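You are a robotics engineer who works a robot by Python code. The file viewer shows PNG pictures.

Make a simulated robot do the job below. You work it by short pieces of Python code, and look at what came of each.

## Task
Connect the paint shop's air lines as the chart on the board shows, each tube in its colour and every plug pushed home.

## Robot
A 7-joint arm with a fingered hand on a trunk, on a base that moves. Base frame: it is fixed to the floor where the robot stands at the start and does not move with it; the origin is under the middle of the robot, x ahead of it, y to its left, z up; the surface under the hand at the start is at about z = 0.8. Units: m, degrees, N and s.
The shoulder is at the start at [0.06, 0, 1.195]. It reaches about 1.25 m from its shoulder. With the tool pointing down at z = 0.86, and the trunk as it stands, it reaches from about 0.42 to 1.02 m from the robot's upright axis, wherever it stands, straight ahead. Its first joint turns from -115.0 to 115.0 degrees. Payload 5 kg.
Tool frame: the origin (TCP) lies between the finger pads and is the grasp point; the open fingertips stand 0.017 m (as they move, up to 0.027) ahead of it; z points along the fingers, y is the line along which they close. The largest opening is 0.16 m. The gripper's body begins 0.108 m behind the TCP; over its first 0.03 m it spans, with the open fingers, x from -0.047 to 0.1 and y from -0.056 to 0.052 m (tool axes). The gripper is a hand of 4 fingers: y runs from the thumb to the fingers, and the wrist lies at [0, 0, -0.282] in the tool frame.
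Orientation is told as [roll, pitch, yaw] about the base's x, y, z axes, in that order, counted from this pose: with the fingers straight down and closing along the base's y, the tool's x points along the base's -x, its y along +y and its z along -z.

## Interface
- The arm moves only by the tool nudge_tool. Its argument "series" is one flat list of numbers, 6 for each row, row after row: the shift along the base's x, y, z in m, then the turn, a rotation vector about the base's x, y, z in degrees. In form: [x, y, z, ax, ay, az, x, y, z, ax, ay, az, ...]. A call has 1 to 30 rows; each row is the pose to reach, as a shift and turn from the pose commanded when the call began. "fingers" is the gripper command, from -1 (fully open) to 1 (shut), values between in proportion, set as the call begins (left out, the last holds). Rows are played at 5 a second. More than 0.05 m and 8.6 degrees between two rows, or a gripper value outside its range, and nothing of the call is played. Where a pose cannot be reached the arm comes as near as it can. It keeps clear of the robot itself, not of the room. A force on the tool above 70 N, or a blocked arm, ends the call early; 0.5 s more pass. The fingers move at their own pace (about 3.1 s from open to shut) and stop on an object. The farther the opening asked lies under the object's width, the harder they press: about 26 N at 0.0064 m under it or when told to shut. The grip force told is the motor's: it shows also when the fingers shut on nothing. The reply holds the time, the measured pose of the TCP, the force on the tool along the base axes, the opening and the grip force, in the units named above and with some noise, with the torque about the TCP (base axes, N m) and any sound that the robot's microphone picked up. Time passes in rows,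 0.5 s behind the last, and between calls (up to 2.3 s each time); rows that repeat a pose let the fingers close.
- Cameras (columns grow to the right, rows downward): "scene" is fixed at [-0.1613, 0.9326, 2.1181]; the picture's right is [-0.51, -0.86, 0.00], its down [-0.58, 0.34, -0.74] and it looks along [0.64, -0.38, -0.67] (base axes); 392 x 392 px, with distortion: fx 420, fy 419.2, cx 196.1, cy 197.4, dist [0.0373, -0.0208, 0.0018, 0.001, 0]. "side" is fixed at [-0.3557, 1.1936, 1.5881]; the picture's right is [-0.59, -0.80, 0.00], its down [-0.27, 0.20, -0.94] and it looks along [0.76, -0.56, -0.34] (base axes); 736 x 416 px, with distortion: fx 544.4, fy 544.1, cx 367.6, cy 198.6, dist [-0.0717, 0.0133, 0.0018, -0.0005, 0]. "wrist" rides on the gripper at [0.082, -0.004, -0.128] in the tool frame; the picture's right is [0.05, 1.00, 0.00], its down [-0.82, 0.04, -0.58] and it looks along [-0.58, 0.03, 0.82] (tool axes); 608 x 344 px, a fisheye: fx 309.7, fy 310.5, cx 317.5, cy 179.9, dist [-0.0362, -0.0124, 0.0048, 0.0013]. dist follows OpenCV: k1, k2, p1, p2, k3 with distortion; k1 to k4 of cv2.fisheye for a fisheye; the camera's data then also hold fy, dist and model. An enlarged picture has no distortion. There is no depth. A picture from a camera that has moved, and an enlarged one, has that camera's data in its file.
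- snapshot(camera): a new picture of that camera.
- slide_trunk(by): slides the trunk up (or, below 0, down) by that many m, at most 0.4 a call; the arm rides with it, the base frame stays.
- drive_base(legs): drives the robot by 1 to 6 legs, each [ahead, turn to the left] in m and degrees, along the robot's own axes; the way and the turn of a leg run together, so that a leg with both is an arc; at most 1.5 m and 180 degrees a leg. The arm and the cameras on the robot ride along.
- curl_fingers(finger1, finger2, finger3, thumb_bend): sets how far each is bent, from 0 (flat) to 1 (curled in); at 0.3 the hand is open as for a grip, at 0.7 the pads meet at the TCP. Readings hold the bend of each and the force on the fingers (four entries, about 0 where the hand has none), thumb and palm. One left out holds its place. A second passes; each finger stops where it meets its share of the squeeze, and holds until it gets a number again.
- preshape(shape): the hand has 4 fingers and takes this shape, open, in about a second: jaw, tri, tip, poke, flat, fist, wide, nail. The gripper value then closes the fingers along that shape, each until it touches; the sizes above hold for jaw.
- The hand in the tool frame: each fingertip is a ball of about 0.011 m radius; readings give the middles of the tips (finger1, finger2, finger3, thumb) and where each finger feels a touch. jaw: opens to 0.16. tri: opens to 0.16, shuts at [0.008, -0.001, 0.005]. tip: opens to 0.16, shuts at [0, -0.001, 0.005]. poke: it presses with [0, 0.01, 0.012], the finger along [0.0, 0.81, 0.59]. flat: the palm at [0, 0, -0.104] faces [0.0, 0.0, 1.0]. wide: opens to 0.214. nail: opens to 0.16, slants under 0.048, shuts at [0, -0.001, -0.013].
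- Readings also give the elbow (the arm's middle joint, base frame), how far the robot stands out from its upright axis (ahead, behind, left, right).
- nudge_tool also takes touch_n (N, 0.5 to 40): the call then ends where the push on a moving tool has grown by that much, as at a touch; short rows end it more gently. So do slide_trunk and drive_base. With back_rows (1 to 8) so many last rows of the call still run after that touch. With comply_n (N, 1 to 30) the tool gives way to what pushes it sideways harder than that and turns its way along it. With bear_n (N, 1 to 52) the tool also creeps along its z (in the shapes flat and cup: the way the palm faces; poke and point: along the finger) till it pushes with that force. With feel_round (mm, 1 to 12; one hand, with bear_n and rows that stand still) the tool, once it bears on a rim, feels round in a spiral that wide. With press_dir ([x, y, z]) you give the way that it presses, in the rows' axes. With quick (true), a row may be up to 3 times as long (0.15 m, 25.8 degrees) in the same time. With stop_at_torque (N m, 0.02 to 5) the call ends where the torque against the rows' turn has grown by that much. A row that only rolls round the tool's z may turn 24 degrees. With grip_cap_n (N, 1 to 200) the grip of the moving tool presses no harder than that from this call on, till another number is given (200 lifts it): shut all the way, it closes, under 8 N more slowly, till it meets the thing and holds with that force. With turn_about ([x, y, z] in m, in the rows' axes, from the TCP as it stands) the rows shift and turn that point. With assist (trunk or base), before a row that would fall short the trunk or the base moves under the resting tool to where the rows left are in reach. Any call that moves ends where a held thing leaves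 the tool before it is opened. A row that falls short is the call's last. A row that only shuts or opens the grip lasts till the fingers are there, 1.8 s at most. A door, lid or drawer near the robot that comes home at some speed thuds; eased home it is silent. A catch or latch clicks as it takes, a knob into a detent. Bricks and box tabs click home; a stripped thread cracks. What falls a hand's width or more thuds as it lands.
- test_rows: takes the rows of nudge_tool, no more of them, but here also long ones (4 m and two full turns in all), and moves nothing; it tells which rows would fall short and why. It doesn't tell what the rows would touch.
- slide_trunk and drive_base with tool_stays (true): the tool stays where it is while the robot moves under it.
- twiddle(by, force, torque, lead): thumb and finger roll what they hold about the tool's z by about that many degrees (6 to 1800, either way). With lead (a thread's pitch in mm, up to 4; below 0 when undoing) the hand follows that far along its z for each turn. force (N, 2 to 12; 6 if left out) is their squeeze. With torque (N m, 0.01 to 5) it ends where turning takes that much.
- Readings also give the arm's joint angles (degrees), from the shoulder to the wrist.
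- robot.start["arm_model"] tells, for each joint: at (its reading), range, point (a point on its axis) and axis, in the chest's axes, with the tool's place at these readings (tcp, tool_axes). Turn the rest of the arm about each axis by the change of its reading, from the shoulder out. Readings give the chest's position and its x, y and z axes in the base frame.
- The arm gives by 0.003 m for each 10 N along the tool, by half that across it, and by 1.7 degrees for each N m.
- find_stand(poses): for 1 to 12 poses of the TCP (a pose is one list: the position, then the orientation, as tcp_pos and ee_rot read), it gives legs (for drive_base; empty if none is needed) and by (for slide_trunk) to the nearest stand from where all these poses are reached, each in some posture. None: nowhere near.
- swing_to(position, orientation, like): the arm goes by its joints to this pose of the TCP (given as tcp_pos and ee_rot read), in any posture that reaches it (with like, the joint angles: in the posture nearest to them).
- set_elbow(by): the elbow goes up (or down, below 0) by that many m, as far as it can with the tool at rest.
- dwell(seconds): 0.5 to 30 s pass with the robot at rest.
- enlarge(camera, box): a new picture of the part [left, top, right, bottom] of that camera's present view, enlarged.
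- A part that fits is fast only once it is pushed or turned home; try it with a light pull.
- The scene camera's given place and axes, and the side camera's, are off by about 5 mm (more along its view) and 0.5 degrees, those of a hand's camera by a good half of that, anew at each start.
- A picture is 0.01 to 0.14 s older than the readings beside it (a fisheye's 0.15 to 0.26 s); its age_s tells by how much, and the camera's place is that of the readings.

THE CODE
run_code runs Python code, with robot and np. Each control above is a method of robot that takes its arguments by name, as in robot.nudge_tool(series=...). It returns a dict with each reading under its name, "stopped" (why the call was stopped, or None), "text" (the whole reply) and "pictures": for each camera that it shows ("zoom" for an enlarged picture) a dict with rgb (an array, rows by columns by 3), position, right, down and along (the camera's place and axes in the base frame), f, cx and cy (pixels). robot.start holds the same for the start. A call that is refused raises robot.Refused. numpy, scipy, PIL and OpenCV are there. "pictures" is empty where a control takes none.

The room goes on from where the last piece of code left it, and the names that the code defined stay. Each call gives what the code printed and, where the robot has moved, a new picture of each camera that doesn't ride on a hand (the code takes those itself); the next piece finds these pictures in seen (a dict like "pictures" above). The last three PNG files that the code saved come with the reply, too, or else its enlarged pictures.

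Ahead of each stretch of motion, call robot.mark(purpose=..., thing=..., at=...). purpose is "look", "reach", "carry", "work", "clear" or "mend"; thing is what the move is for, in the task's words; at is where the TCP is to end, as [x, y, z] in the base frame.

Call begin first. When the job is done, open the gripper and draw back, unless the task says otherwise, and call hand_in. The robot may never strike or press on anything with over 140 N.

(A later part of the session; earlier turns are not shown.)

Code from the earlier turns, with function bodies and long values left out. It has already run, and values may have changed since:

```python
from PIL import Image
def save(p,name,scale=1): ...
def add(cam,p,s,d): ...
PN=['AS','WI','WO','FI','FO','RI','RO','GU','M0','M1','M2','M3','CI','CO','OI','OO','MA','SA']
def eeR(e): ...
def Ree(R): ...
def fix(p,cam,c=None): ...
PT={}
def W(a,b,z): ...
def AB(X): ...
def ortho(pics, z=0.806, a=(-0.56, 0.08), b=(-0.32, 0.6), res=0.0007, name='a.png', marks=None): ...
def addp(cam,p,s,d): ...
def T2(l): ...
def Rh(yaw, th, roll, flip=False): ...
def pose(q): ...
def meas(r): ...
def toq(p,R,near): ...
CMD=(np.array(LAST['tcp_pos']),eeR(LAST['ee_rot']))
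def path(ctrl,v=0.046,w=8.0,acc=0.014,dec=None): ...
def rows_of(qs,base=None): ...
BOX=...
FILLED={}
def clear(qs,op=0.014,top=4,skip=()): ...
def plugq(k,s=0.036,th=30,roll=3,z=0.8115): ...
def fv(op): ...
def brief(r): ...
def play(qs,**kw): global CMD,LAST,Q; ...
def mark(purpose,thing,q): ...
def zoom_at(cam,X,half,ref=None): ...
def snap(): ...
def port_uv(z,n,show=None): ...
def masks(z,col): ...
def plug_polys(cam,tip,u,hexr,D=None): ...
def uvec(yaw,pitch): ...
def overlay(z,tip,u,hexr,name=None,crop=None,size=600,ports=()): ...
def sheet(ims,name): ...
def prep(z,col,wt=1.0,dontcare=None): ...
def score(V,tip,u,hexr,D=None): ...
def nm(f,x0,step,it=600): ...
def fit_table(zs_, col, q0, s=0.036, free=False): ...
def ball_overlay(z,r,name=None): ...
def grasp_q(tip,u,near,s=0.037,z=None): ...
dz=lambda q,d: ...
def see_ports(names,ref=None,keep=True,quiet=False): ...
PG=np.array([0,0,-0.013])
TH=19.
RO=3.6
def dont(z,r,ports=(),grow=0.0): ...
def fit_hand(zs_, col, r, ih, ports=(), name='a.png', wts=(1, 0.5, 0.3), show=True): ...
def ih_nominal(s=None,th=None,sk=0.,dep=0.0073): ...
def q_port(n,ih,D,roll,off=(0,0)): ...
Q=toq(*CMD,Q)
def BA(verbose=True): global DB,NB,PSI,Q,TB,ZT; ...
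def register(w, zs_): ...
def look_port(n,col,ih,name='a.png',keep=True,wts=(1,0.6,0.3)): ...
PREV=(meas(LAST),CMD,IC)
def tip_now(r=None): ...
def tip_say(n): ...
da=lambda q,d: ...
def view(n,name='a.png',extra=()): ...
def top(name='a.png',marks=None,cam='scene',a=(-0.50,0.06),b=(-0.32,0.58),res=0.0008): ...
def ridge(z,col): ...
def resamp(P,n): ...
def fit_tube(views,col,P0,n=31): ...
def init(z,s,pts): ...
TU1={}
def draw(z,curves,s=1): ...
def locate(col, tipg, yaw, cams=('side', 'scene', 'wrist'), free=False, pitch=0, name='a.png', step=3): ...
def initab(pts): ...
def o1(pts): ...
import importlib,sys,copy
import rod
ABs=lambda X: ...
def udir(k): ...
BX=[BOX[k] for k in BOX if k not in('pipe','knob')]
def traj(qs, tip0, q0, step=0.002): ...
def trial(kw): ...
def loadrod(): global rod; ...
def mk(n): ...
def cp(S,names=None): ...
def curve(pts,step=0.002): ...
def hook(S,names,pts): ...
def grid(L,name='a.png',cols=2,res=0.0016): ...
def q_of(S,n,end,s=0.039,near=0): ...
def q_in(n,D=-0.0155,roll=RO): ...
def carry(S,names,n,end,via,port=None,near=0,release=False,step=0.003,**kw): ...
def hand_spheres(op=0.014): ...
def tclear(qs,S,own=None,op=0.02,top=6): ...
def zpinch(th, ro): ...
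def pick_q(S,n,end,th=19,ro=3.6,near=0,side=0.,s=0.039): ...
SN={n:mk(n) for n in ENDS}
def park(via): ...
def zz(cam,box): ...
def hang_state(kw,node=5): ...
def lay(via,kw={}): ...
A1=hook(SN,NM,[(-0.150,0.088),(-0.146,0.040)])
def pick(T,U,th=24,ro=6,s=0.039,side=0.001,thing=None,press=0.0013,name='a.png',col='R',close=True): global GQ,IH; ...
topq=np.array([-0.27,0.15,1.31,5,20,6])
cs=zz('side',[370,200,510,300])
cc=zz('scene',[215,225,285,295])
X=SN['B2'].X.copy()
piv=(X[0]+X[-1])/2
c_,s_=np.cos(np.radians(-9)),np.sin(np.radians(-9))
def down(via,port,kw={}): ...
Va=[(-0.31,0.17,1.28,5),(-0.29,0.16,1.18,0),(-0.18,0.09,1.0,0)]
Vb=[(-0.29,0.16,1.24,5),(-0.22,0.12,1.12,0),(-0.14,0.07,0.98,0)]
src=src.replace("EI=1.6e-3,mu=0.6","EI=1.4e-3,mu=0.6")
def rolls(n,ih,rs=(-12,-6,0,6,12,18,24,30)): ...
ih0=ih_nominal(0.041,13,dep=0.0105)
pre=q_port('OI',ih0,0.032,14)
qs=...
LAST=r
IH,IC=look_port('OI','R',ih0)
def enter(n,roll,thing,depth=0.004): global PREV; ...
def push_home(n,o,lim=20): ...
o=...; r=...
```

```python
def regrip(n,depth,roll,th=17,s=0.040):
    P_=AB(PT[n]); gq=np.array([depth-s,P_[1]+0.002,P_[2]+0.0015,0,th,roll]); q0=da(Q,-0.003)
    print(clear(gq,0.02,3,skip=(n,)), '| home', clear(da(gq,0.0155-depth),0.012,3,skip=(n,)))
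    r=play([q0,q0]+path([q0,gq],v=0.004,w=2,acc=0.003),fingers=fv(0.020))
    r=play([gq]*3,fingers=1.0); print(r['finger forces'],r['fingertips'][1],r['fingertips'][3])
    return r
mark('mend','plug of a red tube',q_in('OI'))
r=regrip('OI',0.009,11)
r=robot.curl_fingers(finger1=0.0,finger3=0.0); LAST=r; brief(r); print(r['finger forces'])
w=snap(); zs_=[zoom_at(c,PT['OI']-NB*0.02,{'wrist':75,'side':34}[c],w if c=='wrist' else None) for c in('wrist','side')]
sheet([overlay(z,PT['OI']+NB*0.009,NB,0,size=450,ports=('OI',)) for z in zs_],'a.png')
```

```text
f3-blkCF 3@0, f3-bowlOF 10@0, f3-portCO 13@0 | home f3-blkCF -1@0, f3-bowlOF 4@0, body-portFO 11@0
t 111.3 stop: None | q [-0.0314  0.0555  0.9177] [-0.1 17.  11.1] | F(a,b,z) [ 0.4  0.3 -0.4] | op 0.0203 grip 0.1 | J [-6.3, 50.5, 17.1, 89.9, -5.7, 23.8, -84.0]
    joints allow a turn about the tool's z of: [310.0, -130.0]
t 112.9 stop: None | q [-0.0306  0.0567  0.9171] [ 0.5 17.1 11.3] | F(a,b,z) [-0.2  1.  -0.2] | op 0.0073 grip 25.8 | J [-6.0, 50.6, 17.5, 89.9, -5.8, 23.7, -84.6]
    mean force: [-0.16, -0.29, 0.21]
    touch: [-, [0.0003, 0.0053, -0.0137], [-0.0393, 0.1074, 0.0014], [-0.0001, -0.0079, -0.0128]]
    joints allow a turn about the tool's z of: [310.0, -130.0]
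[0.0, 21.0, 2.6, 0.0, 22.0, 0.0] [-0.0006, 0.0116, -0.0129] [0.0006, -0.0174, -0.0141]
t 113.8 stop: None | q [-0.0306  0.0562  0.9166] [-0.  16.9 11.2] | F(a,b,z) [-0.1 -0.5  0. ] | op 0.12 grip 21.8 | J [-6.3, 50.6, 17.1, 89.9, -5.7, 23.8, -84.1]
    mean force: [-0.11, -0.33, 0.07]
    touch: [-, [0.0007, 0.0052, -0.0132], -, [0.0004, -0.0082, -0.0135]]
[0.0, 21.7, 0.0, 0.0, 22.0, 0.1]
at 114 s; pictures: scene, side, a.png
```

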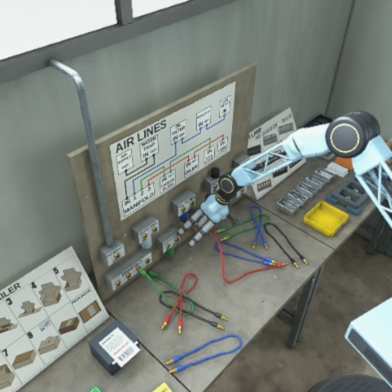

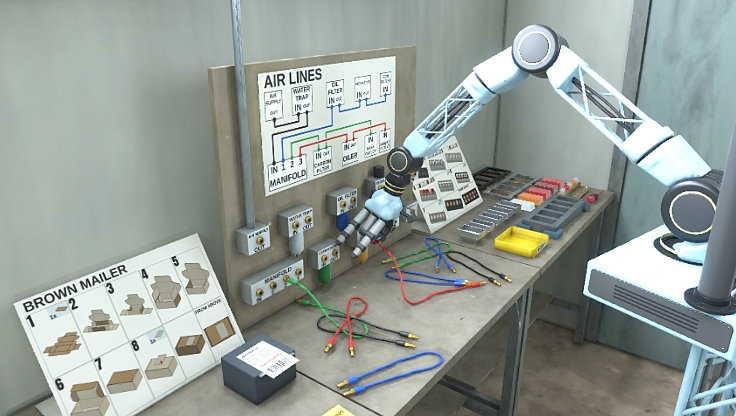

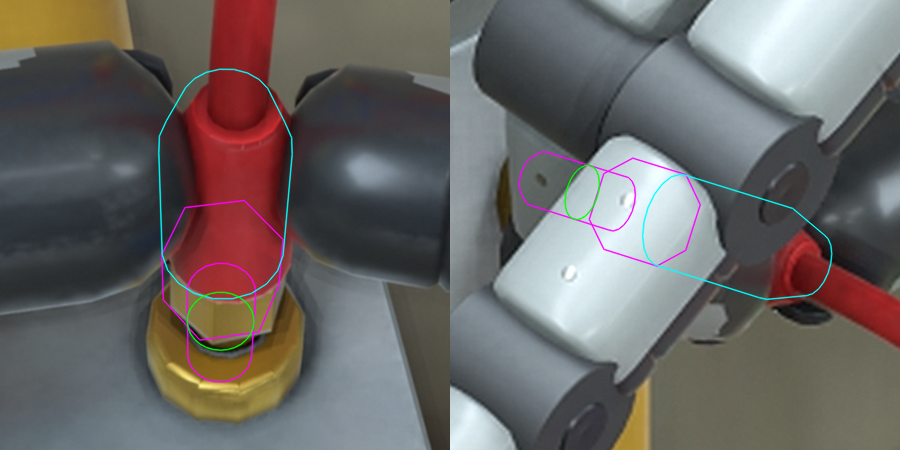

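```python
mark('work','plug of a red tube',q_in('OI'))
q0=Q.copy(); qs=[q0+np.array([0.0115*i/7,0,0,0,0,3*min(1,i/4)]) for i in range(1,8)]
r=play(qs,touch_n=22); print(r['finger forces'])
if 'snap' in r['text']:
    qh=Q.copy(); back=-np.dot(r['force'],NB)*0.0004+0.0028
    r=play([da(qh,-back*i/3) for i in(1,2,3)])
w=snap(); zs_=[zoom_at(c,PT['OI']-NB*0.02,{'wrist':75,'side':34}[c],w if c=='wrist' else None) for c in('wrist','side')]
sheet([overlay(z,PT['OI']+NB*0.0155,NB,0,size=450,ports=('OI',)) for z in zs_],'a.png')
P=top('b.png',cam='side')
```

```text
t 115.8 stop: None | q [-0.0249  0.0555  0.9178] [ 0.3 17.  14.3] | F(a,b,z) [-15.5   0.3   1.2] | op 0.1314 grip 24.0 | J [-3.0, 52.1, 20.8, 88.4, -4.5, 24.6, -86.7]
    touch: [-, [-0.0004, 0.0056, -0.0127], [-0.0321, 0.1167, -0.0001], [-0.0003, -0.0078, -0.0131]]
    joints allow a turn about the tool's z of: [310.0, -130.0]
    heard: snap
[0.0, 22.4, 1.4, 0.1, 23.4, 0.0]
t 116.8 stop: None | q [-0.0252  0.0557  0.9183] [ 0.2 17.2 14.3] | F(a,b,z) [5.6 0.2 1.1] | op 0.1318 grip 21.9 | J [-2.8, 51.7, 20.9, 89.1, -4.5, 24.1, -86.6]
    touch: [-, [0.0003, 0.0053, -0.0127], [-0.0339, 0.1144, 0.0012], [-0.0002, -0.0081, -0.013]]
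    joints allow a turn about the tool's z of: [310.0, -130.0]
at 117 s; pictures: scene, side, a.png, b.png
```

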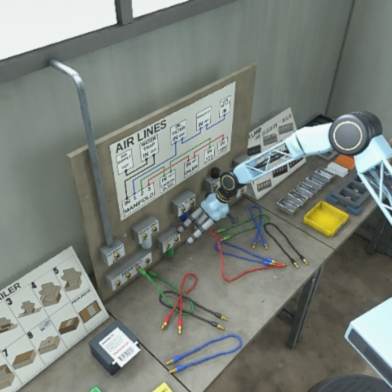

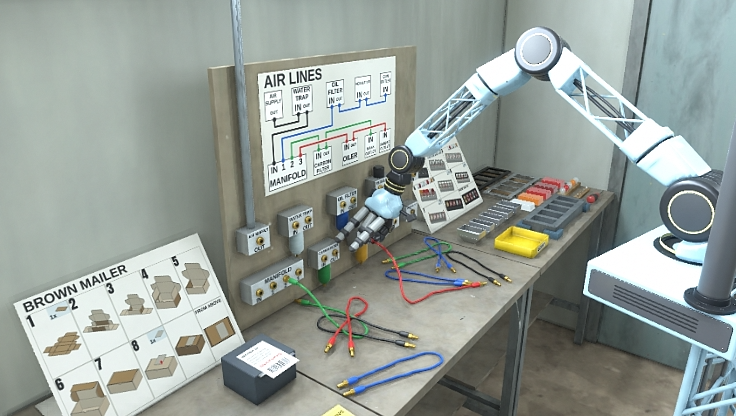

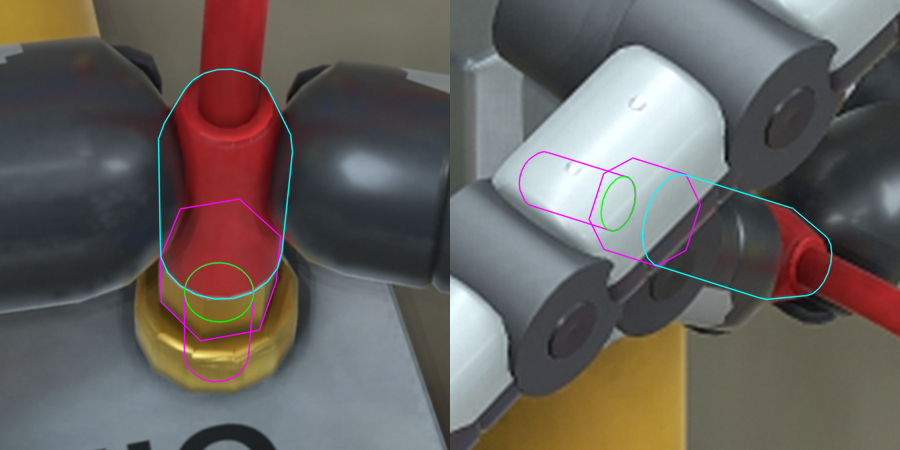

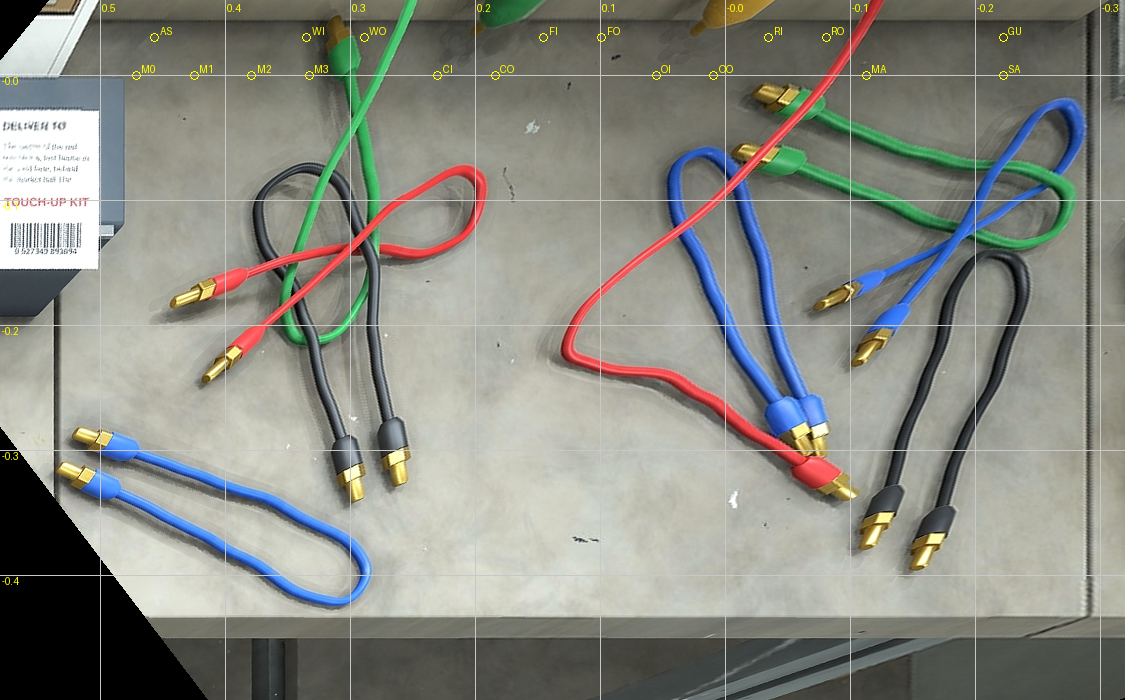

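```python
FILLED['OI']='R'; BA(False); PORTS={n:AB(PT[n]) for n in PN}
def o2(pts,cam='side',a1=0.06,b1=0.58,res=0.0008):
    c=fix(robot.start['pictures'][cam],cam)['position']; out=[]
    for p in pts:
        X=W(a1-p[1]*res,b1-p[0]*res,0.806); z=0.8+(p[2] if len(p)>2 else 4)/1e3; out.append(c+(X-c)*(z-c[2])/(0.806-c[2]))
    return out
def views(X,half_s=105,half_c=62): return [zoom_at('side',X,half_s),zoom_at('scene',X,half_c)]
def setcurve(n,C,u0=None,u1=None,tip0=None,tip1=None):
    X=rod.nodes(ABs(C),u0,u1)
    if tip0 is not None: X[0]=tip0
    if tip1 is not None: X[-1]=tip1
    SN[n].set(X)
NBa=np.array([1.,0,0])
V=views(W(-0.15,0.32,0.83))
TU1['R1']=fit_tube(V,'R',o2([(245,276,8),(285,260,18),(325,252,14),(380,252,7),(425,252),(468,235),(482,190),(462,170,6),(400,200,18),(355,245,26),(310,287,22),(262,328,9)]))
TU1['K1']=fit_tube(V,'K',TU1['K1']); TU1['G1']=fit_tube(V,'G',TU1['G1'])
V=views(W(-0.19,0.03,0.83),110,66)
C=o2([(700,213,55),(640,255,35),(590,305,15),(568,350,6),(610,368),(670,377),(730,412),(797,462,7)]); C=[W(-0.035,0.0555,0.915),W(-0.075,0.058,0.903),W(-0.11,0.068,0.88)]+C
TU1['R2']=fit_tube(V,'R',C)
TU1['B2']=fit_tube(V,'B',o2([(778,398,7),(740,355),(712,300),(685,240),(673,185),(705,152),(738,180),(750,235),(770,285),(778,340),(803,395,7)]))
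setcurve('R1',TU1['R1']); setcurve('K1',TU1['K1']); setcurve('G1',TU1['G1'],NBa,tip1=[0.0414,0.317,0.806]); setcurve('B2',TU1['B2'])
SN['R2']=copy.deepcopy(down(Va,'OI')['R2']); setcurve('R2',TU1['R2'],NBa); SN['R2'].hold(0); SN['G1'].hold(0)
setcurve('B1',o2([(135,450,7),(190,472),(245,492),(300,513),(345,537),(366,570),(345,601),(300,590),(260,565),(210,540),(165,517),(118,492,7)]))
SOBS=cp(SN)
NM=['G1','R1','K1','R2']
def sweep(pts,kw={}):
    S=dict(SN); sub=cp(S,NM); rod.simulate(sub,steps=10,boxes=BX,**kw); rod.simulate(sub,post=curve(pts),steps=40,boxes=BX,**kw); S.update(sub); print(sub['G1'].X[-1],q_of(sub,'G1',1)[0]); return S
P1=[(-0.035,0.325),(-0.035,0.25),(-0.07,0.18),(-0.12,0.155)]; P2=[(-0.035,0.325),(-0.035,0.24),(-0.09,0.16),(-0.17,0.15)]
grid([SN,sweep(P1),sweep(P2),sweep(P2,dict(mu=0.35))],res=0.002)
```

```text
R length 0.441 z mm [8, 18, 23, 23, 18, 12, 8, 6, 4, 3, 3, 4, 5, 8, 11, 14, 18, 20, 22, 23, 24, 24, 25, 26, 26, 25, 24, 21, 18, 14, 9]
K length 0.456 z mm [9, 10, 10, 11, 12, 14, 16, 19, 21, 21, 20, 19, 18, 18, 16, 11, 7, 4, 4, 4, 6, 7, 7, 9, 9, 9, 8, 7, 7, 8, 8]
G length 0.450 z mm [115, 110, 104, 96, 87, 76, 65, 54, 43, 33, 25, 16, 11, 7, 4, 3, 4, 7, 10, 14, 19, 20, 20, 20, 19, 18, 16, 15, 13, 11, 9]
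R length 0.443 z mm [114, 111, 108, 104, 99, 93, 87, 80, 73, 66, 59, 52, 44, 35, 26, 17, 9, 5, 3, 4, 5, 8, 8, 7, 6, 5, 4, 4, 5, 6, 7]
B length 0.452 z mm [7, 6, 4, 4, 3, 3, 3, 3, 3, 3, 3, 3, 3, 4, 3, 4, 4, 4, 4, 3, 3, 3, 4, 4, 4, 3, 3, 3, 4, 5, 7]
hang tip [-0.3354  0.1061  0.864 ]
[-0.1082  0.074   0.8058] [ -0.1176   0.1119   0.8123 -76.1038  19.       3.6   ]
[-0.1666  0.0563  0.8058] [ -0.1689   0.0952   0.8123 -86.6803  19.       3.6   ]
[-0.182   0.0565  0.8058] [ -0.1796   0.0955   0.8122 -93.5287  19.       3.6   ]
at 117 s; pictures: a.png
```

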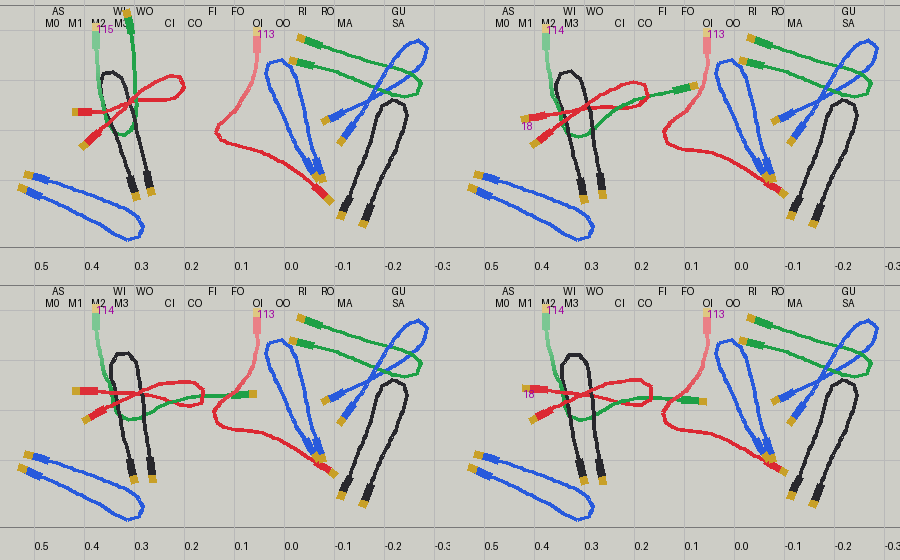

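```python
import inspect
print(Q, FILLED)
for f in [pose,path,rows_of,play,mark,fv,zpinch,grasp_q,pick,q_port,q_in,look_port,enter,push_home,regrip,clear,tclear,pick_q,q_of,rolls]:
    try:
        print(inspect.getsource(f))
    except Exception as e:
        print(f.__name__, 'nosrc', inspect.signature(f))
top('a.png')
```

```text
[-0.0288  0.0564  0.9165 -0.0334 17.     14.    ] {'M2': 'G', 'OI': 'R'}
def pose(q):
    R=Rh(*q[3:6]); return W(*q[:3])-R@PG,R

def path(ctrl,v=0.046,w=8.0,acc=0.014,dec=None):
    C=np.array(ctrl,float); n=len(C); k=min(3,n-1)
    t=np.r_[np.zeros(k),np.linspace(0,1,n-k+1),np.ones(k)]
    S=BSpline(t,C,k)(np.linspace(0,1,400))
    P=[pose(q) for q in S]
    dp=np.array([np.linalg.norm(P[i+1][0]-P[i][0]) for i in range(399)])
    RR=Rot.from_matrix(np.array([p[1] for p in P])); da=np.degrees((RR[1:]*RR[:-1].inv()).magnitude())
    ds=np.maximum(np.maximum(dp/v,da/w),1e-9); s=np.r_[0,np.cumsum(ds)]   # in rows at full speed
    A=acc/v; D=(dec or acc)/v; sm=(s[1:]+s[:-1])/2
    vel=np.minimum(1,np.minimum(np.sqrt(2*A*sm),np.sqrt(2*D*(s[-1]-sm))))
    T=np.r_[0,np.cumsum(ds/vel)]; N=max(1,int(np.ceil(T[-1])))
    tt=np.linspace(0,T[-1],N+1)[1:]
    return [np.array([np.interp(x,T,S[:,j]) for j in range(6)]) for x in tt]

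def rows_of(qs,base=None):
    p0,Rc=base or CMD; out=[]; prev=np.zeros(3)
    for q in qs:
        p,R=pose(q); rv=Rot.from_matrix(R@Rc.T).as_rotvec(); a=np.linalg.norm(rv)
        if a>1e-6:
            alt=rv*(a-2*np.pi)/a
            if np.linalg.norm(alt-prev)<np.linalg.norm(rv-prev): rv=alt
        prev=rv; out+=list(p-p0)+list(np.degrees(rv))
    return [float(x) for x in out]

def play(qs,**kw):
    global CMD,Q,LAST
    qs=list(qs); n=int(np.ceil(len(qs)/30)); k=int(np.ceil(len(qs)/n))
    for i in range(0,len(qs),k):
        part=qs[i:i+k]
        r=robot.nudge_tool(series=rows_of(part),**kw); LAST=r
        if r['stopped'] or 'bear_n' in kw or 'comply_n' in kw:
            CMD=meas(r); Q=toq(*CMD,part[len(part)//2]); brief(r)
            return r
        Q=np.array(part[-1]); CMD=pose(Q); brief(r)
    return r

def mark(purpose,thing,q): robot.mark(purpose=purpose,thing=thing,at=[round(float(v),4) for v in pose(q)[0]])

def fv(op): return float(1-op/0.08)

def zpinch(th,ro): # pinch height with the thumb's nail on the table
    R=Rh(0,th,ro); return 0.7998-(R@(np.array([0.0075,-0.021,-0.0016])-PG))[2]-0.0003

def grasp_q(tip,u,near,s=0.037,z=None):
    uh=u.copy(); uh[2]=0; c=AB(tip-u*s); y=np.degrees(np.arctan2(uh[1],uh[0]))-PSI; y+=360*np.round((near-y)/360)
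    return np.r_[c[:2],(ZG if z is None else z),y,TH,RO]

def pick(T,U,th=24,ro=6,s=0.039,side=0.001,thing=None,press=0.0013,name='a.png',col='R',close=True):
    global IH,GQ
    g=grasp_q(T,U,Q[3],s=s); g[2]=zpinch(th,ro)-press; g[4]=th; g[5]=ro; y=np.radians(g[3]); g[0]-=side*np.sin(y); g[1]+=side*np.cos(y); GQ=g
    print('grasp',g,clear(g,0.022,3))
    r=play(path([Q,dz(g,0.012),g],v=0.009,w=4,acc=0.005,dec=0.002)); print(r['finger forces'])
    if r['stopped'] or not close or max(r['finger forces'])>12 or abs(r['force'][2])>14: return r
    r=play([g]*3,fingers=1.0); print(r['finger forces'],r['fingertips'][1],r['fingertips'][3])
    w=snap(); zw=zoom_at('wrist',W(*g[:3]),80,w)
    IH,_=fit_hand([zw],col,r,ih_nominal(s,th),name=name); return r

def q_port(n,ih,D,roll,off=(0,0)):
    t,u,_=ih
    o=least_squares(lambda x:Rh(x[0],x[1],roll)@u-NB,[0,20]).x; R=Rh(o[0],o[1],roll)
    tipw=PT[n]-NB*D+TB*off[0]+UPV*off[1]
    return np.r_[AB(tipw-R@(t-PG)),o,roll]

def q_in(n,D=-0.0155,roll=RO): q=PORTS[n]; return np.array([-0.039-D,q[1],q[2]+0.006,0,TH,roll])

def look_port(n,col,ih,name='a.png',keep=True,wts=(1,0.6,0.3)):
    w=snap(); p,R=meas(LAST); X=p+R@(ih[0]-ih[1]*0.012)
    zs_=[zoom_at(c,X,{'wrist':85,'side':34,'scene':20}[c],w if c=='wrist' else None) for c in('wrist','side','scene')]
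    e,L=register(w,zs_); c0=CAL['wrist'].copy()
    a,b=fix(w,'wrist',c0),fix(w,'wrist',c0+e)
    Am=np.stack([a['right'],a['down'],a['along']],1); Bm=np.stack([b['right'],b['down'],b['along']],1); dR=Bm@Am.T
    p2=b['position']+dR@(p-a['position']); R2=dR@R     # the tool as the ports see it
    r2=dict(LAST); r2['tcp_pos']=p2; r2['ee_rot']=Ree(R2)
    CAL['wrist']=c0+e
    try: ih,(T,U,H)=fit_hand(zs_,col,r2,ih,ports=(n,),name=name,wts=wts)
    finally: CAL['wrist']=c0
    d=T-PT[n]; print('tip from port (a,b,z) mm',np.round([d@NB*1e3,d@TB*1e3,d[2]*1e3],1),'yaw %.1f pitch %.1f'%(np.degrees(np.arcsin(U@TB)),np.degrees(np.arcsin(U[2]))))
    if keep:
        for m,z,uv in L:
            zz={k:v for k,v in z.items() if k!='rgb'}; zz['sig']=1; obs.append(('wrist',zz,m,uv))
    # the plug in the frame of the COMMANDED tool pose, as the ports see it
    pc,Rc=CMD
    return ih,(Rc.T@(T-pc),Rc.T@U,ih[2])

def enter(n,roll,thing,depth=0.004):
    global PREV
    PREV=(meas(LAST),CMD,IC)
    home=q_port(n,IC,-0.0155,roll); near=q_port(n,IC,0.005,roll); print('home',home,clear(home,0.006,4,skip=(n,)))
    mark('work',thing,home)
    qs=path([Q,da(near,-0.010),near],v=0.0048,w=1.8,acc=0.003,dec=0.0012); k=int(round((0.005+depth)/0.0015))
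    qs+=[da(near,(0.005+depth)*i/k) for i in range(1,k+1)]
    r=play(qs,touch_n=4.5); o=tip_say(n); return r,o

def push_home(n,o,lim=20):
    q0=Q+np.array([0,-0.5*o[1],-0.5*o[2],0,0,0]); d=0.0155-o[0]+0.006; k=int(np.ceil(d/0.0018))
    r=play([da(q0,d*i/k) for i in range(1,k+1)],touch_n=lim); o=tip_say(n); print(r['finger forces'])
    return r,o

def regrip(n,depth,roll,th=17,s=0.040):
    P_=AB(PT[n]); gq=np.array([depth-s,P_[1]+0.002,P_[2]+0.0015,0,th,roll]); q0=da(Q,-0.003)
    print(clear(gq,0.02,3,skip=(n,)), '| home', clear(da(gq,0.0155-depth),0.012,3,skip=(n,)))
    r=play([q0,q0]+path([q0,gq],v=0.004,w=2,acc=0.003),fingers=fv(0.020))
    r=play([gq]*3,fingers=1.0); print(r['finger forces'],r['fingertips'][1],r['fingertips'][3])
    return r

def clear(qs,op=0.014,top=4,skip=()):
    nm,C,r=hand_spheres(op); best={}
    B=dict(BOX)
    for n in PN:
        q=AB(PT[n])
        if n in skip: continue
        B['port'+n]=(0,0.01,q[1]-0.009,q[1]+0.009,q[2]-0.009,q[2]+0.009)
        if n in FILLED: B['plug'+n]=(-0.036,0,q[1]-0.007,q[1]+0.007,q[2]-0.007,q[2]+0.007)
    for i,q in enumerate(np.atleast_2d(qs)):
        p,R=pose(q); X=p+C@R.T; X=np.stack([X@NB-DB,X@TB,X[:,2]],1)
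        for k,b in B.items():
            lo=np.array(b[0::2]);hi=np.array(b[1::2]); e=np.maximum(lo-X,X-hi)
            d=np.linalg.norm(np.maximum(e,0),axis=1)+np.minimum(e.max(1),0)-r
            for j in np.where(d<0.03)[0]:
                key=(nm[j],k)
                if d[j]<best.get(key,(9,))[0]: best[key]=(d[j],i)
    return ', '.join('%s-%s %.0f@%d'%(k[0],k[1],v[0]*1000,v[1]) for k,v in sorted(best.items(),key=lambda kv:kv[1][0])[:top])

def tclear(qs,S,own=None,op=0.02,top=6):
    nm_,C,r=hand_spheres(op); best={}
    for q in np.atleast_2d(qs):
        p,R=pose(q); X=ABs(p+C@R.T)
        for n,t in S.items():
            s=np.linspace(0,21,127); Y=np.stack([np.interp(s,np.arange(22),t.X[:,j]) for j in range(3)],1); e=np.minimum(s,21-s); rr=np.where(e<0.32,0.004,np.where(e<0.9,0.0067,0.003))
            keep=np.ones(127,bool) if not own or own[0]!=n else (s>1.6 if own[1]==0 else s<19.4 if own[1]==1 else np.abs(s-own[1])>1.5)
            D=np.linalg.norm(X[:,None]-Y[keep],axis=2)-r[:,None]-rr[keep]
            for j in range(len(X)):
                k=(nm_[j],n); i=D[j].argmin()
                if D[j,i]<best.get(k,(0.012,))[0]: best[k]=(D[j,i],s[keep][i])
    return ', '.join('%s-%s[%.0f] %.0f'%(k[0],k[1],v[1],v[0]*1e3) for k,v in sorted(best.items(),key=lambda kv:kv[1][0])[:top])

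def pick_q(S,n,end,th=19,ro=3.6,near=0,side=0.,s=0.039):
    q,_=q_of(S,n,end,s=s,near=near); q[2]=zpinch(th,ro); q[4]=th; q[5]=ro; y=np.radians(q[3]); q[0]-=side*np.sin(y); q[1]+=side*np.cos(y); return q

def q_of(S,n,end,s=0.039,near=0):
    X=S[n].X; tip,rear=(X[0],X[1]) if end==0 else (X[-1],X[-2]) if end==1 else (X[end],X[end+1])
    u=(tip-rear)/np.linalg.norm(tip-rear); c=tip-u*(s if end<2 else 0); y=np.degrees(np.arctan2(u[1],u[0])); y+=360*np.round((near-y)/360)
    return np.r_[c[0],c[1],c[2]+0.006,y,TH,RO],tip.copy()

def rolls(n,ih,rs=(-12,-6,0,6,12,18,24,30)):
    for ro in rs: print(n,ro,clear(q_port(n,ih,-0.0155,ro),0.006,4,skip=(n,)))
at 117 s; pictures: a.png
```

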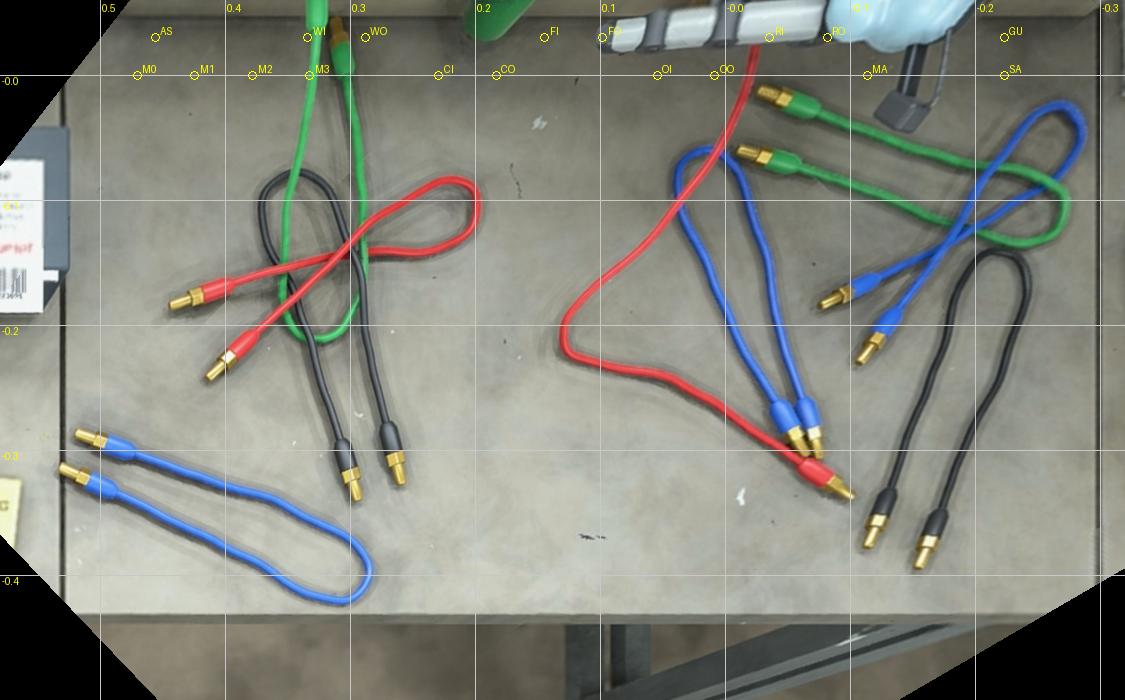

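```python
print(BOX)
print(LAST['text'])
save(robot.snapshot(camera='side')['pictures']['side'],'a.png',2)
save(robot.snapshot(camera='scene')['pictures']['scene'],'b.png',3)
```

```text
{'board': (0.049, 0.08, -0.295, 0.52, 0.8, 1.5), 'table': (-0.435, 0.3, -1.2, 1.2, 0.7, 0.8), 'man': (0.009, 0.05, 0.308, 0.49, 0.8855, 0.94), 'pipe': (0.02, 0.05, 0.444, 0.467, 1.07, 1.9), 'knob': (0.014, 0.046, -0.078, -0.045, 1.07, 1.107), 'parcel': (-0.2, -0.03, 0.535, 0.7, 0.8, 0.87), 'tray': (-0.42, -0.24, -0.56, -0.38, 0.8, 0.84), 'bins': (-0.22, -0.1, -0.7, -0.35, 0.8, 0.84), 'blkAS': (0.009, 0.05, np.float64(0.41908981560052316), np.float64(0.4890898156005231), np.float64(1.0182505980585086), np.float64(1.0742505980585086)), 'blkWT': (0.009, 0.05, np.float64(0.26212176627480505), np.float64(0.35617870691115083), np.float64(1.0183868641218619), np.float64(1.074386864121862)), 'bowlWT': (0.009, 0.046, np.float64(0.2911502365929779), np.float64(0.3271502365929779), np.float64(0.9483868641218619), np.float64(1.0183868641218619)), 'blkOF': (0.009, 0.05, np.float64(0.07211811161119949), np.float64(0.16627430933094822), np.float64(1.0182655787095902), np.float64(1.0742655787095903)), 'bowlOF': (0.009, 0.046, np.float64(0.10119621047107386), np.float64(0.13719621047107386), np.float64(0.9482655787095903), np.float64(1.0182655787095902)), 'blkRE': (0.009, 0.05, np.float64(-0.1078153219589704), np.float64(-0.01366711674387569), np.float64(1.0182523690619432), np.float64(1.0742523690619432)), 'blkGU': (0.009, 0.05, np.float64(-0.26049993577068525), np.float64(-0.19049993577068525), np.float64(1.0183866921540579), np.float64(1.074386692154058)), 'blkCF': (0.009, 0.05, np.float64(0.15736733870081737), np.float64(0.2513067751446163), np.float64(0.8835640814512284), np.float64(0.9395640814512285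)), 'bowlCF': (0.009, 0.046, np.float64(0.18633705692271682), np.float64(0.2223370569227168), np.float64(0.8135640814512285), np.float64(0.8835640814512284)), 'blkOL': (0.009, 0.05, np.float64(-0.017582690024347), np.float64(0.07633232506272833), np.float64(0.8834863739403108), np.float64(0.9394863739403109)), 'bowlOL': (0.009, 0.046, np.float64(0.011374817519190668), np.float64(0.04737481751919066), np.float64(0.8134863739403109), np.float64(0.8834863739403108)), 'blkMA': (0.009, 0.05, np.float64(-0.15050529557980205), np.float64(-0.08050529557980204), np.float64(0.8834704908947173), np.float64(0.9394704908947173)), 'blkSA': (0.009, 0.05, np.float64(-0.26013217047920734), np.float64(-0.19013217047920733), np.float64(0.8835422479589804), np.float64(0.9395422479589804))}
clock: 116.8
tcp_pos: [0.8355, 0.3024, 0.9063]
ee_rot: [14.9, -16.7, 11.9]
force: [5.3, 1.7, 1.1]
moment: [0.19, 0.07, 0.06]
opening: 0.1318
finger_force: 21.9
shape: fingers
bend: [0.0, 0.74, 0.08, 0.58]
finger forces: [0.0, 20.4, 1.7, 0.1, 21.6, 0.0]
fingertips: [[0.03, 0.1258, -0.0162], [-0.0001, 0.0129, -0.012], [-0.0304, 0.117, -0.0083], [-0.0006, -0.0181, -0.0158]]
touch: [-, [0.0003, 0.0053, -0.0127], [-0.0339, 0.1144, 0.0012], [-0.0002, -0.0081, -0.013]]
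joint angles: [-2.8, 51.7, 20.9, 89.1, -4.5, 24.1, -86.6]
elbow: [0.4755, 0.0361, 1.4725]
joints allow a turn about the tool's z of: [310.0, -130.0]
trunk travel left (down, up): [-0.55, 0.44]
robot x, y, heading: [-0.0029, 0.0023, 0.1]
stands out: [0.862, 0.31, 0.431, 0.35]
chest position: [0.0004, 0.0009, 1.1964]
chest axes: [[1.0, -0.0001, -0.0005], [0.0001, 1.0, -0.0002], [0.0005, 0.0002, 1.0]]
at 117 s; pictures: a.png, b.png
```

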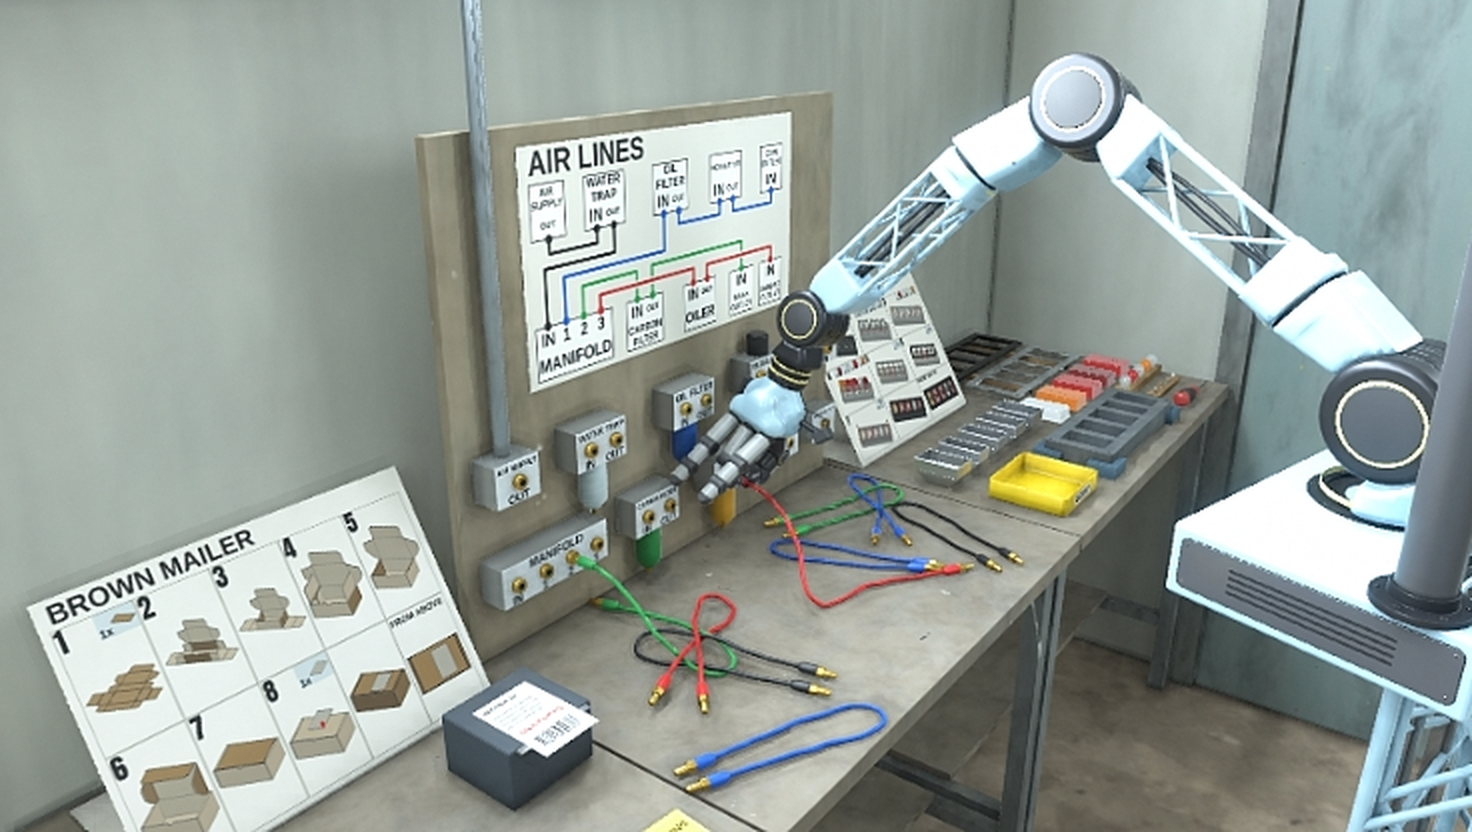

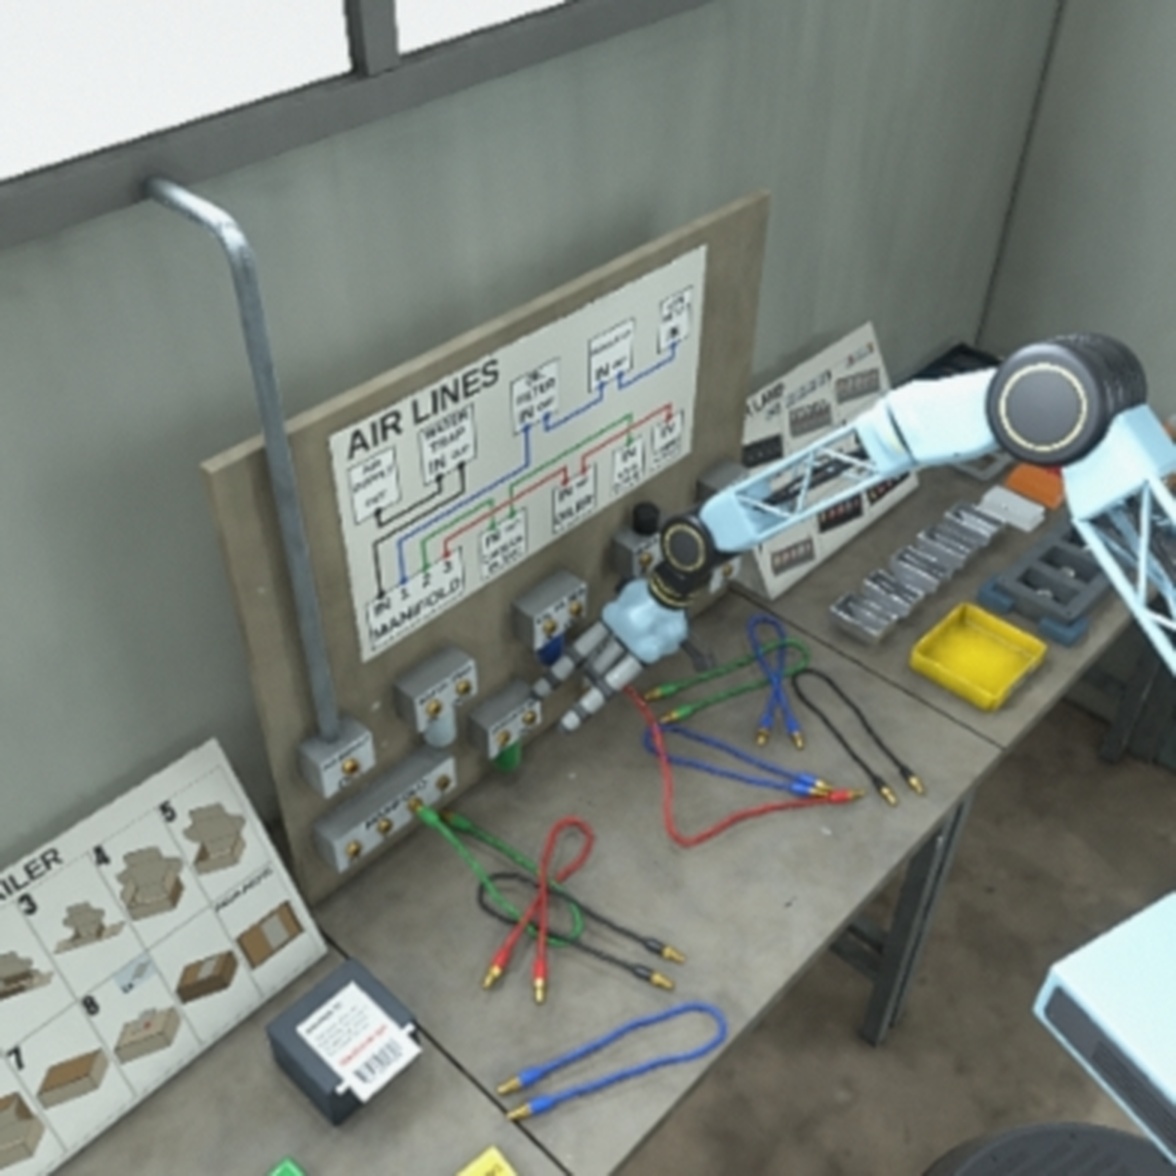

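```python
print(NM)
Ps={'A':[(-.035,.325),(-.035,.25),(-.06,.20),(-.10,.18)],
    'B':[(-.035,.325),(-.035,.25),(-.07,.18),(-.12,.155)],
    'C':[(-.035,.325),(-.035,.26),(-.08,.21),(-.14,.20)],
    'D':[(-.035,.325),(-.035,.25),(-.07,.19),(-.13,.175)]}
R_={}
for k,P in Ps.items():
    R_[k]=sweep(P); g=pick_q(R_[k],'G1',1,17,3.5,near=-60); print(k,g,'|',clear(g,0.022),'|',tclear(g,R_[k],('G1',1)))
grid(list(R_.values()),res=0.0016)
```

```text
['G1', 'R1', 'K1', 'R2']
[-0.0569  0.1     0.8058] [ -0.078    0.1328   0.8123 -57.2443  19.       3.6   ]
A [ -0.078    0.1328   0.8139 -57.2443  17.       3.5   ] | f1-bowlCF -9@0, f3-board -1@0, thtip-table 1@0, f1-table 2@0 | th-R2[7] -1
[-0.1082  0.074   0.8058] [ -0.1176   0.1119   0.8123 -76.1038  19.       3.6   ]
B [ -0.1176   0.1119   0.8139 -76.1038  17.       3.5   ] | thtip-table 1@0, f1-table 2@0, f2tip-table 4@0, th-table 5@0 | th-R2[8] -4, thtip-R2[8] 9
[-0.0624  0.1075  0.8058] [ -0.0874   0.1374   0.8123 -50.113   19.       3.6   ]
C [ -0.0874   0.1374   0.8139 -50.113   17.       3.5   ] | f3-bowlCF -17@0, thtip-table 1@0, f1-table 2@0, f2tip-table 4@0 | th-R2[7] -6
[-0.0921  0.0844  0.8058] [ -0.1085   0.1197   0.8123 -65.1129  19.       3.6   ]
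D [ -0.1085   0.1197   0.8139 -65.1129  17.       3.5   ] | thtip-table 1@0, f1-table 2@0, f2tip-table 4@0, th-table 5@0 | th-R2[8] -6
at 117 s; pictures: a.png
```

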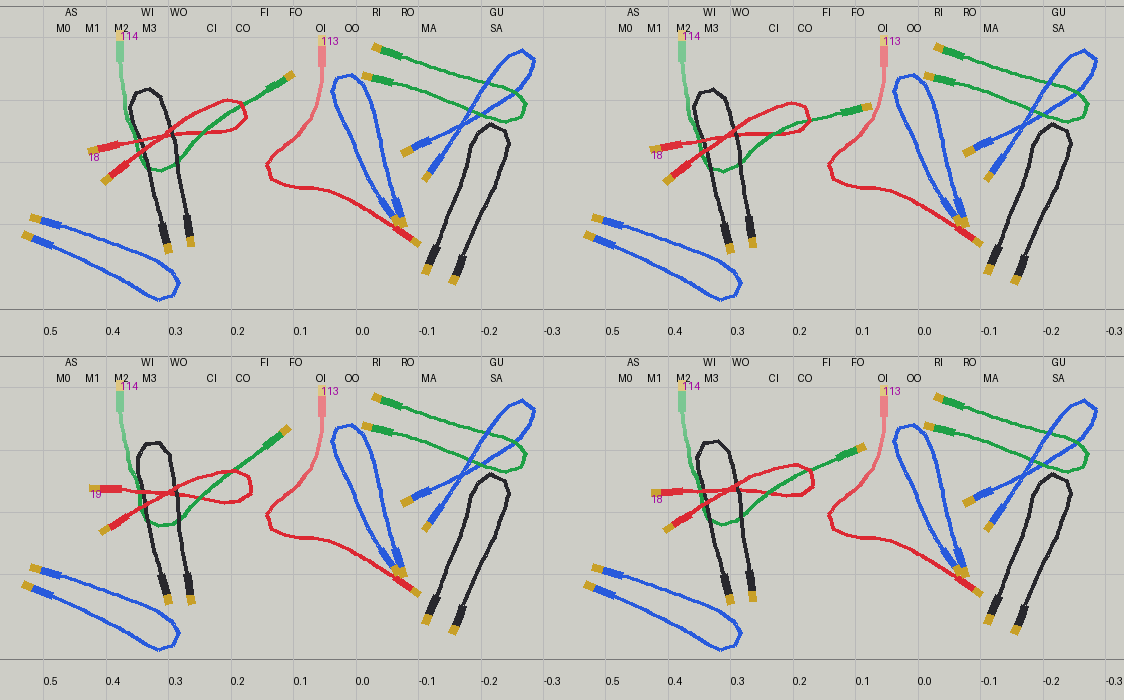

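```python
F1=np.array([0.03,0.122,-0.0125])
def post_q(a,b,h,yaw,th,ro,tip=None):
    tip=F1 if tip is None else tip
    R=Rh(yaw,th,ro); return np.r_[AB(W(a,b,0.7998+0.0105+h)-R@(tip-PG)),yaw,th,ro]
def sweep_qs(tip=None,h=0.0012):
    C=[post_q(-.035,.325,h,-90,26,-20,tip),post_q(-.035,.25,h,-92,26,-20,tip),post_q(-.07,.18,h,-100,26,-20,tip),post_q(-.12,.157,h,-105,26,-20,tip)]
    return C
C=sweep_qs(); sw=path(C,v=0.016,w=4,acc=0.006)
print(len(sw)); print(np.array(C))
print(clear(sw,0.028,6)); 
for q in sw[::2]: print(q[:2], tclear(q,{k:SN[k] for k in('G1','R2','K1','R1')},op=0.028))
qr=da(Q,0.003); s0=C[0]
ap=[qr]*2+path([qr,qr+[-0.012,-0.005,0.03,0,0,0],qr+[-0.06,0.0,0.085,-10,0,-6],np.r_[s0[0]-0.01,0.22,0.99,-70,24,-14],dz(s0,0.10),dz(s0,0.03)])
print(len(ap),clear(ap[3:],0.028,6)); print(tclear(ap[4:],{k:SN[k] for k in('G1','R2','K1','R1')},own=('R2',0),op=0.028))
print(robot.test_rows(series=rows_of(ap+[s0]+sw[::3]))['text'])
```

```text
14
[[  -0.145     0.2983    0.866   -90.       26.      -20.    ]
 [  -0.1459    0.2271    0.866   -92.       26.      -20.    ]
 [  -0.183     0.1728    0.866  -100.       26.      -20.    ]
 [  -0.2332    0.1596    0.866  -105.       26.      -20.    ]]
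f1-table 1@0, wrist-blkAS 12@0, wrist-portWI 13@4, wrist-blkWT 14@3, wrist-portAS 17@0, wrist-portWO 23@6
[-0.1451  0.2947] f1-G1[19] 5, body-G1[2] 9
[-0.1471  0.2715] f1-G1[19] -7
[-0.1542  0.2416] 
[-0.1667  0.2135] 
[-0.185   0.1888] f1-R1[11] 8
[-0.2089  0.1697] 
[-0.2299  0.1606] f2-R2[9] 10, f2tip-R2[9] 11
19 thtip-plugOI 12@0, f3-bowlOF 14@0, f3-blkOF 19@0, f2tip-plugOI 20@0, f3-portFO 20@0, f1-plugM2 21@14
f1-G1[2] 11
every row is in reach
fingertips at the last pose, as now bent (base frame): [[0.721, 0.372, 0.814], [0.619, 0.341, 0.862], [0.721, 0.315, 0.835], [0.591, 0.342, 0.875]]
at 117 s; pictures: scene, side
```

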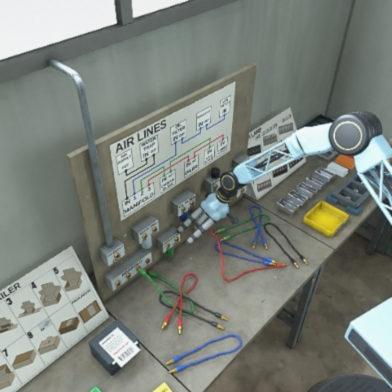

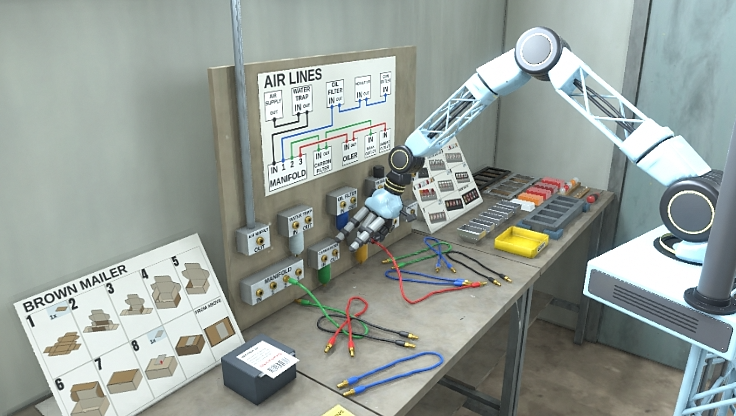

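```python
def sweep_qs(tip=None,h=0.0012,ro=-14,th=22,y0=-90):
    return [post_q(-.037,.322,h,y0,th,ro,tip),post_q(-.037,.25,h,y0-2,th,ro,tip),post_q(-.07,.18,h,-100,th+4,ro-4,tip),post_q(-.12,.157,h,-105,th+4,ro-6,tip)]
for ro,th,y0 in((-14,22,-90),(-14,26,-90),(-16,20,-90),(-14,22,-80),(-14,22,-100)):
    C=sweep_qs(ro=ro,th=th,y0=y0); sw=path(C,v=0.016,w=4,acc=0.006); dn=[dz(C[0],d) for d in(0.09,0.06,0.03,0)]
    print(ro,th,y0,clear(dn+sw,0.028,4),'|',tclear(dn+sw,{k:SN[k] for k in('G1','R2','K1','R1')},own=('G1',19),op=0.028))
```

```text
-14 22 -90 f1-table 1@11, f3-table 23@3, f1-portM3 27@0, f1-plugM2 30@1 | f2tip-R1[15] 6, f1-R1[11] 7, f2-R1[14] 8, f2-R2[9] 9, f1-G1[3] 9, f2tip-R2[9] 10
-14 26 -90 f1-table 1@11, f3-table 27@3, f1-portM3 27@0, f1-plugM2 28@1 | f1-G1[3] 4, f1-R1[11] 6, f2tip-R1[15] 8, f2-R1[14] 10, f2-R2[9] 11, body-G1[3] 11
-16 20 -90 f1-table 1@11, f3-table 21@3, f1-portM3 27@0, wrist-portWI 28@7 | f1-R1[11] 8, f2tip-R1[15] 9, f2-R2[9] 9, f2tip-R2[9] 10, f2-R1[14] 10, f1-G1[17] 12
-14 22 -80 f1-table 1@10, f3-table 23@3, f3-blkCF 25@0, f3-portCI 27@0 | f1-R1[11] 7, f2tip-R1[14] 8, f2-R1[13] 9, f2-R2[9] 9, f2tip-R2[9] 10, f1-G1[17] 10
-14 22 -100 f1-table 1@12, f3-table 23@3, f1-plugM2 25@1, wrist-portWI 26@8 | f1-G1[3] 2, f1-R1[11] 6, f2tip-R1[16] 6, f2-R1[14] 8, f2-R2[9] 9, body-G1[2] 9
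at 117 s; pictures: none, as the robot has not moved
```

```python
SW=dict(ro=-15,th=21,y0=-85)
C=sweep_qs(**SW); s0=C[0]; qr=da(Q,0.003)
ap=path([qr,qr+[-0.012,-0.005,0.03,0,0,0],qr+[-0.06,0.0,0.085,-10,0,-6],np.r_[s0[0]-0.015,0.20,0.99,-70,21,-12],dz(s0,0.10),dz(s0,0.025)])
print(len(ap),clear(ap[2:],0.028,6)); print(tclear(ap[3:],{k:SN[k] for k in('G1','R2','K1','R1')},own=('R2',0),op=0.028))
mark('clear','red plug in oiler IN',ap[3])
r=play([qr]*2+ap+[ap[-1]],fingers=fv(0.028)) if False else None
r=play([qr]*2,fingers=fv(0.028))
print(r['fingertips'],r['finger forces'])
if r['opening']>0.02 and max(r['finger forces'])<3:
    mark('reach','green tube under the manifold',ap[-1])
    r=play(ap+[ap[-1]]); print(r['fingertips'])
    w=snap(); sheet([Image.fromarray(w['rgb']).resize((1216,688))],'a.png') if False else save(w,'a.png',2)
    save(zoom_at('side',W(-0.06,0.3,0.83),90),'b.png',1)
```

```text
16 f3-portCI 23@10, f3-blkOF 23@0, f3-portFI 24@0, f1-table 26@13, f3-blkCF 26@10, f3-bowlOF 28@0

t 117.6 stop: None | q [-0.025   0.0549  0.9184] [ 0.  16.8 14. ] | F(a,b,z) [-1.1  0.5  1.7] | op 0.0122 grip 0.0 | J [-3.1, 51.8, 20.6, 88.7, -4.7, 24.5, -86.3]
    touch: [-, [-0.0001, 0.0044, -0.0119], [-0.032, 0.1167, 0.0005], -]
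    joints allow a turn about the tool's z of: [310.0, -130.0]
[[0.03, 0.1258, -0.0162], [0.0005, 0.0159, -0.0125], [-0.0299, 0.1183, -0.0093], [0.0009, -0.0204, -0.0148]] [0.0, 0.2, 0.6, 0.0, 0.1, 0.0]
at 118 s; pictures: scene, side
```

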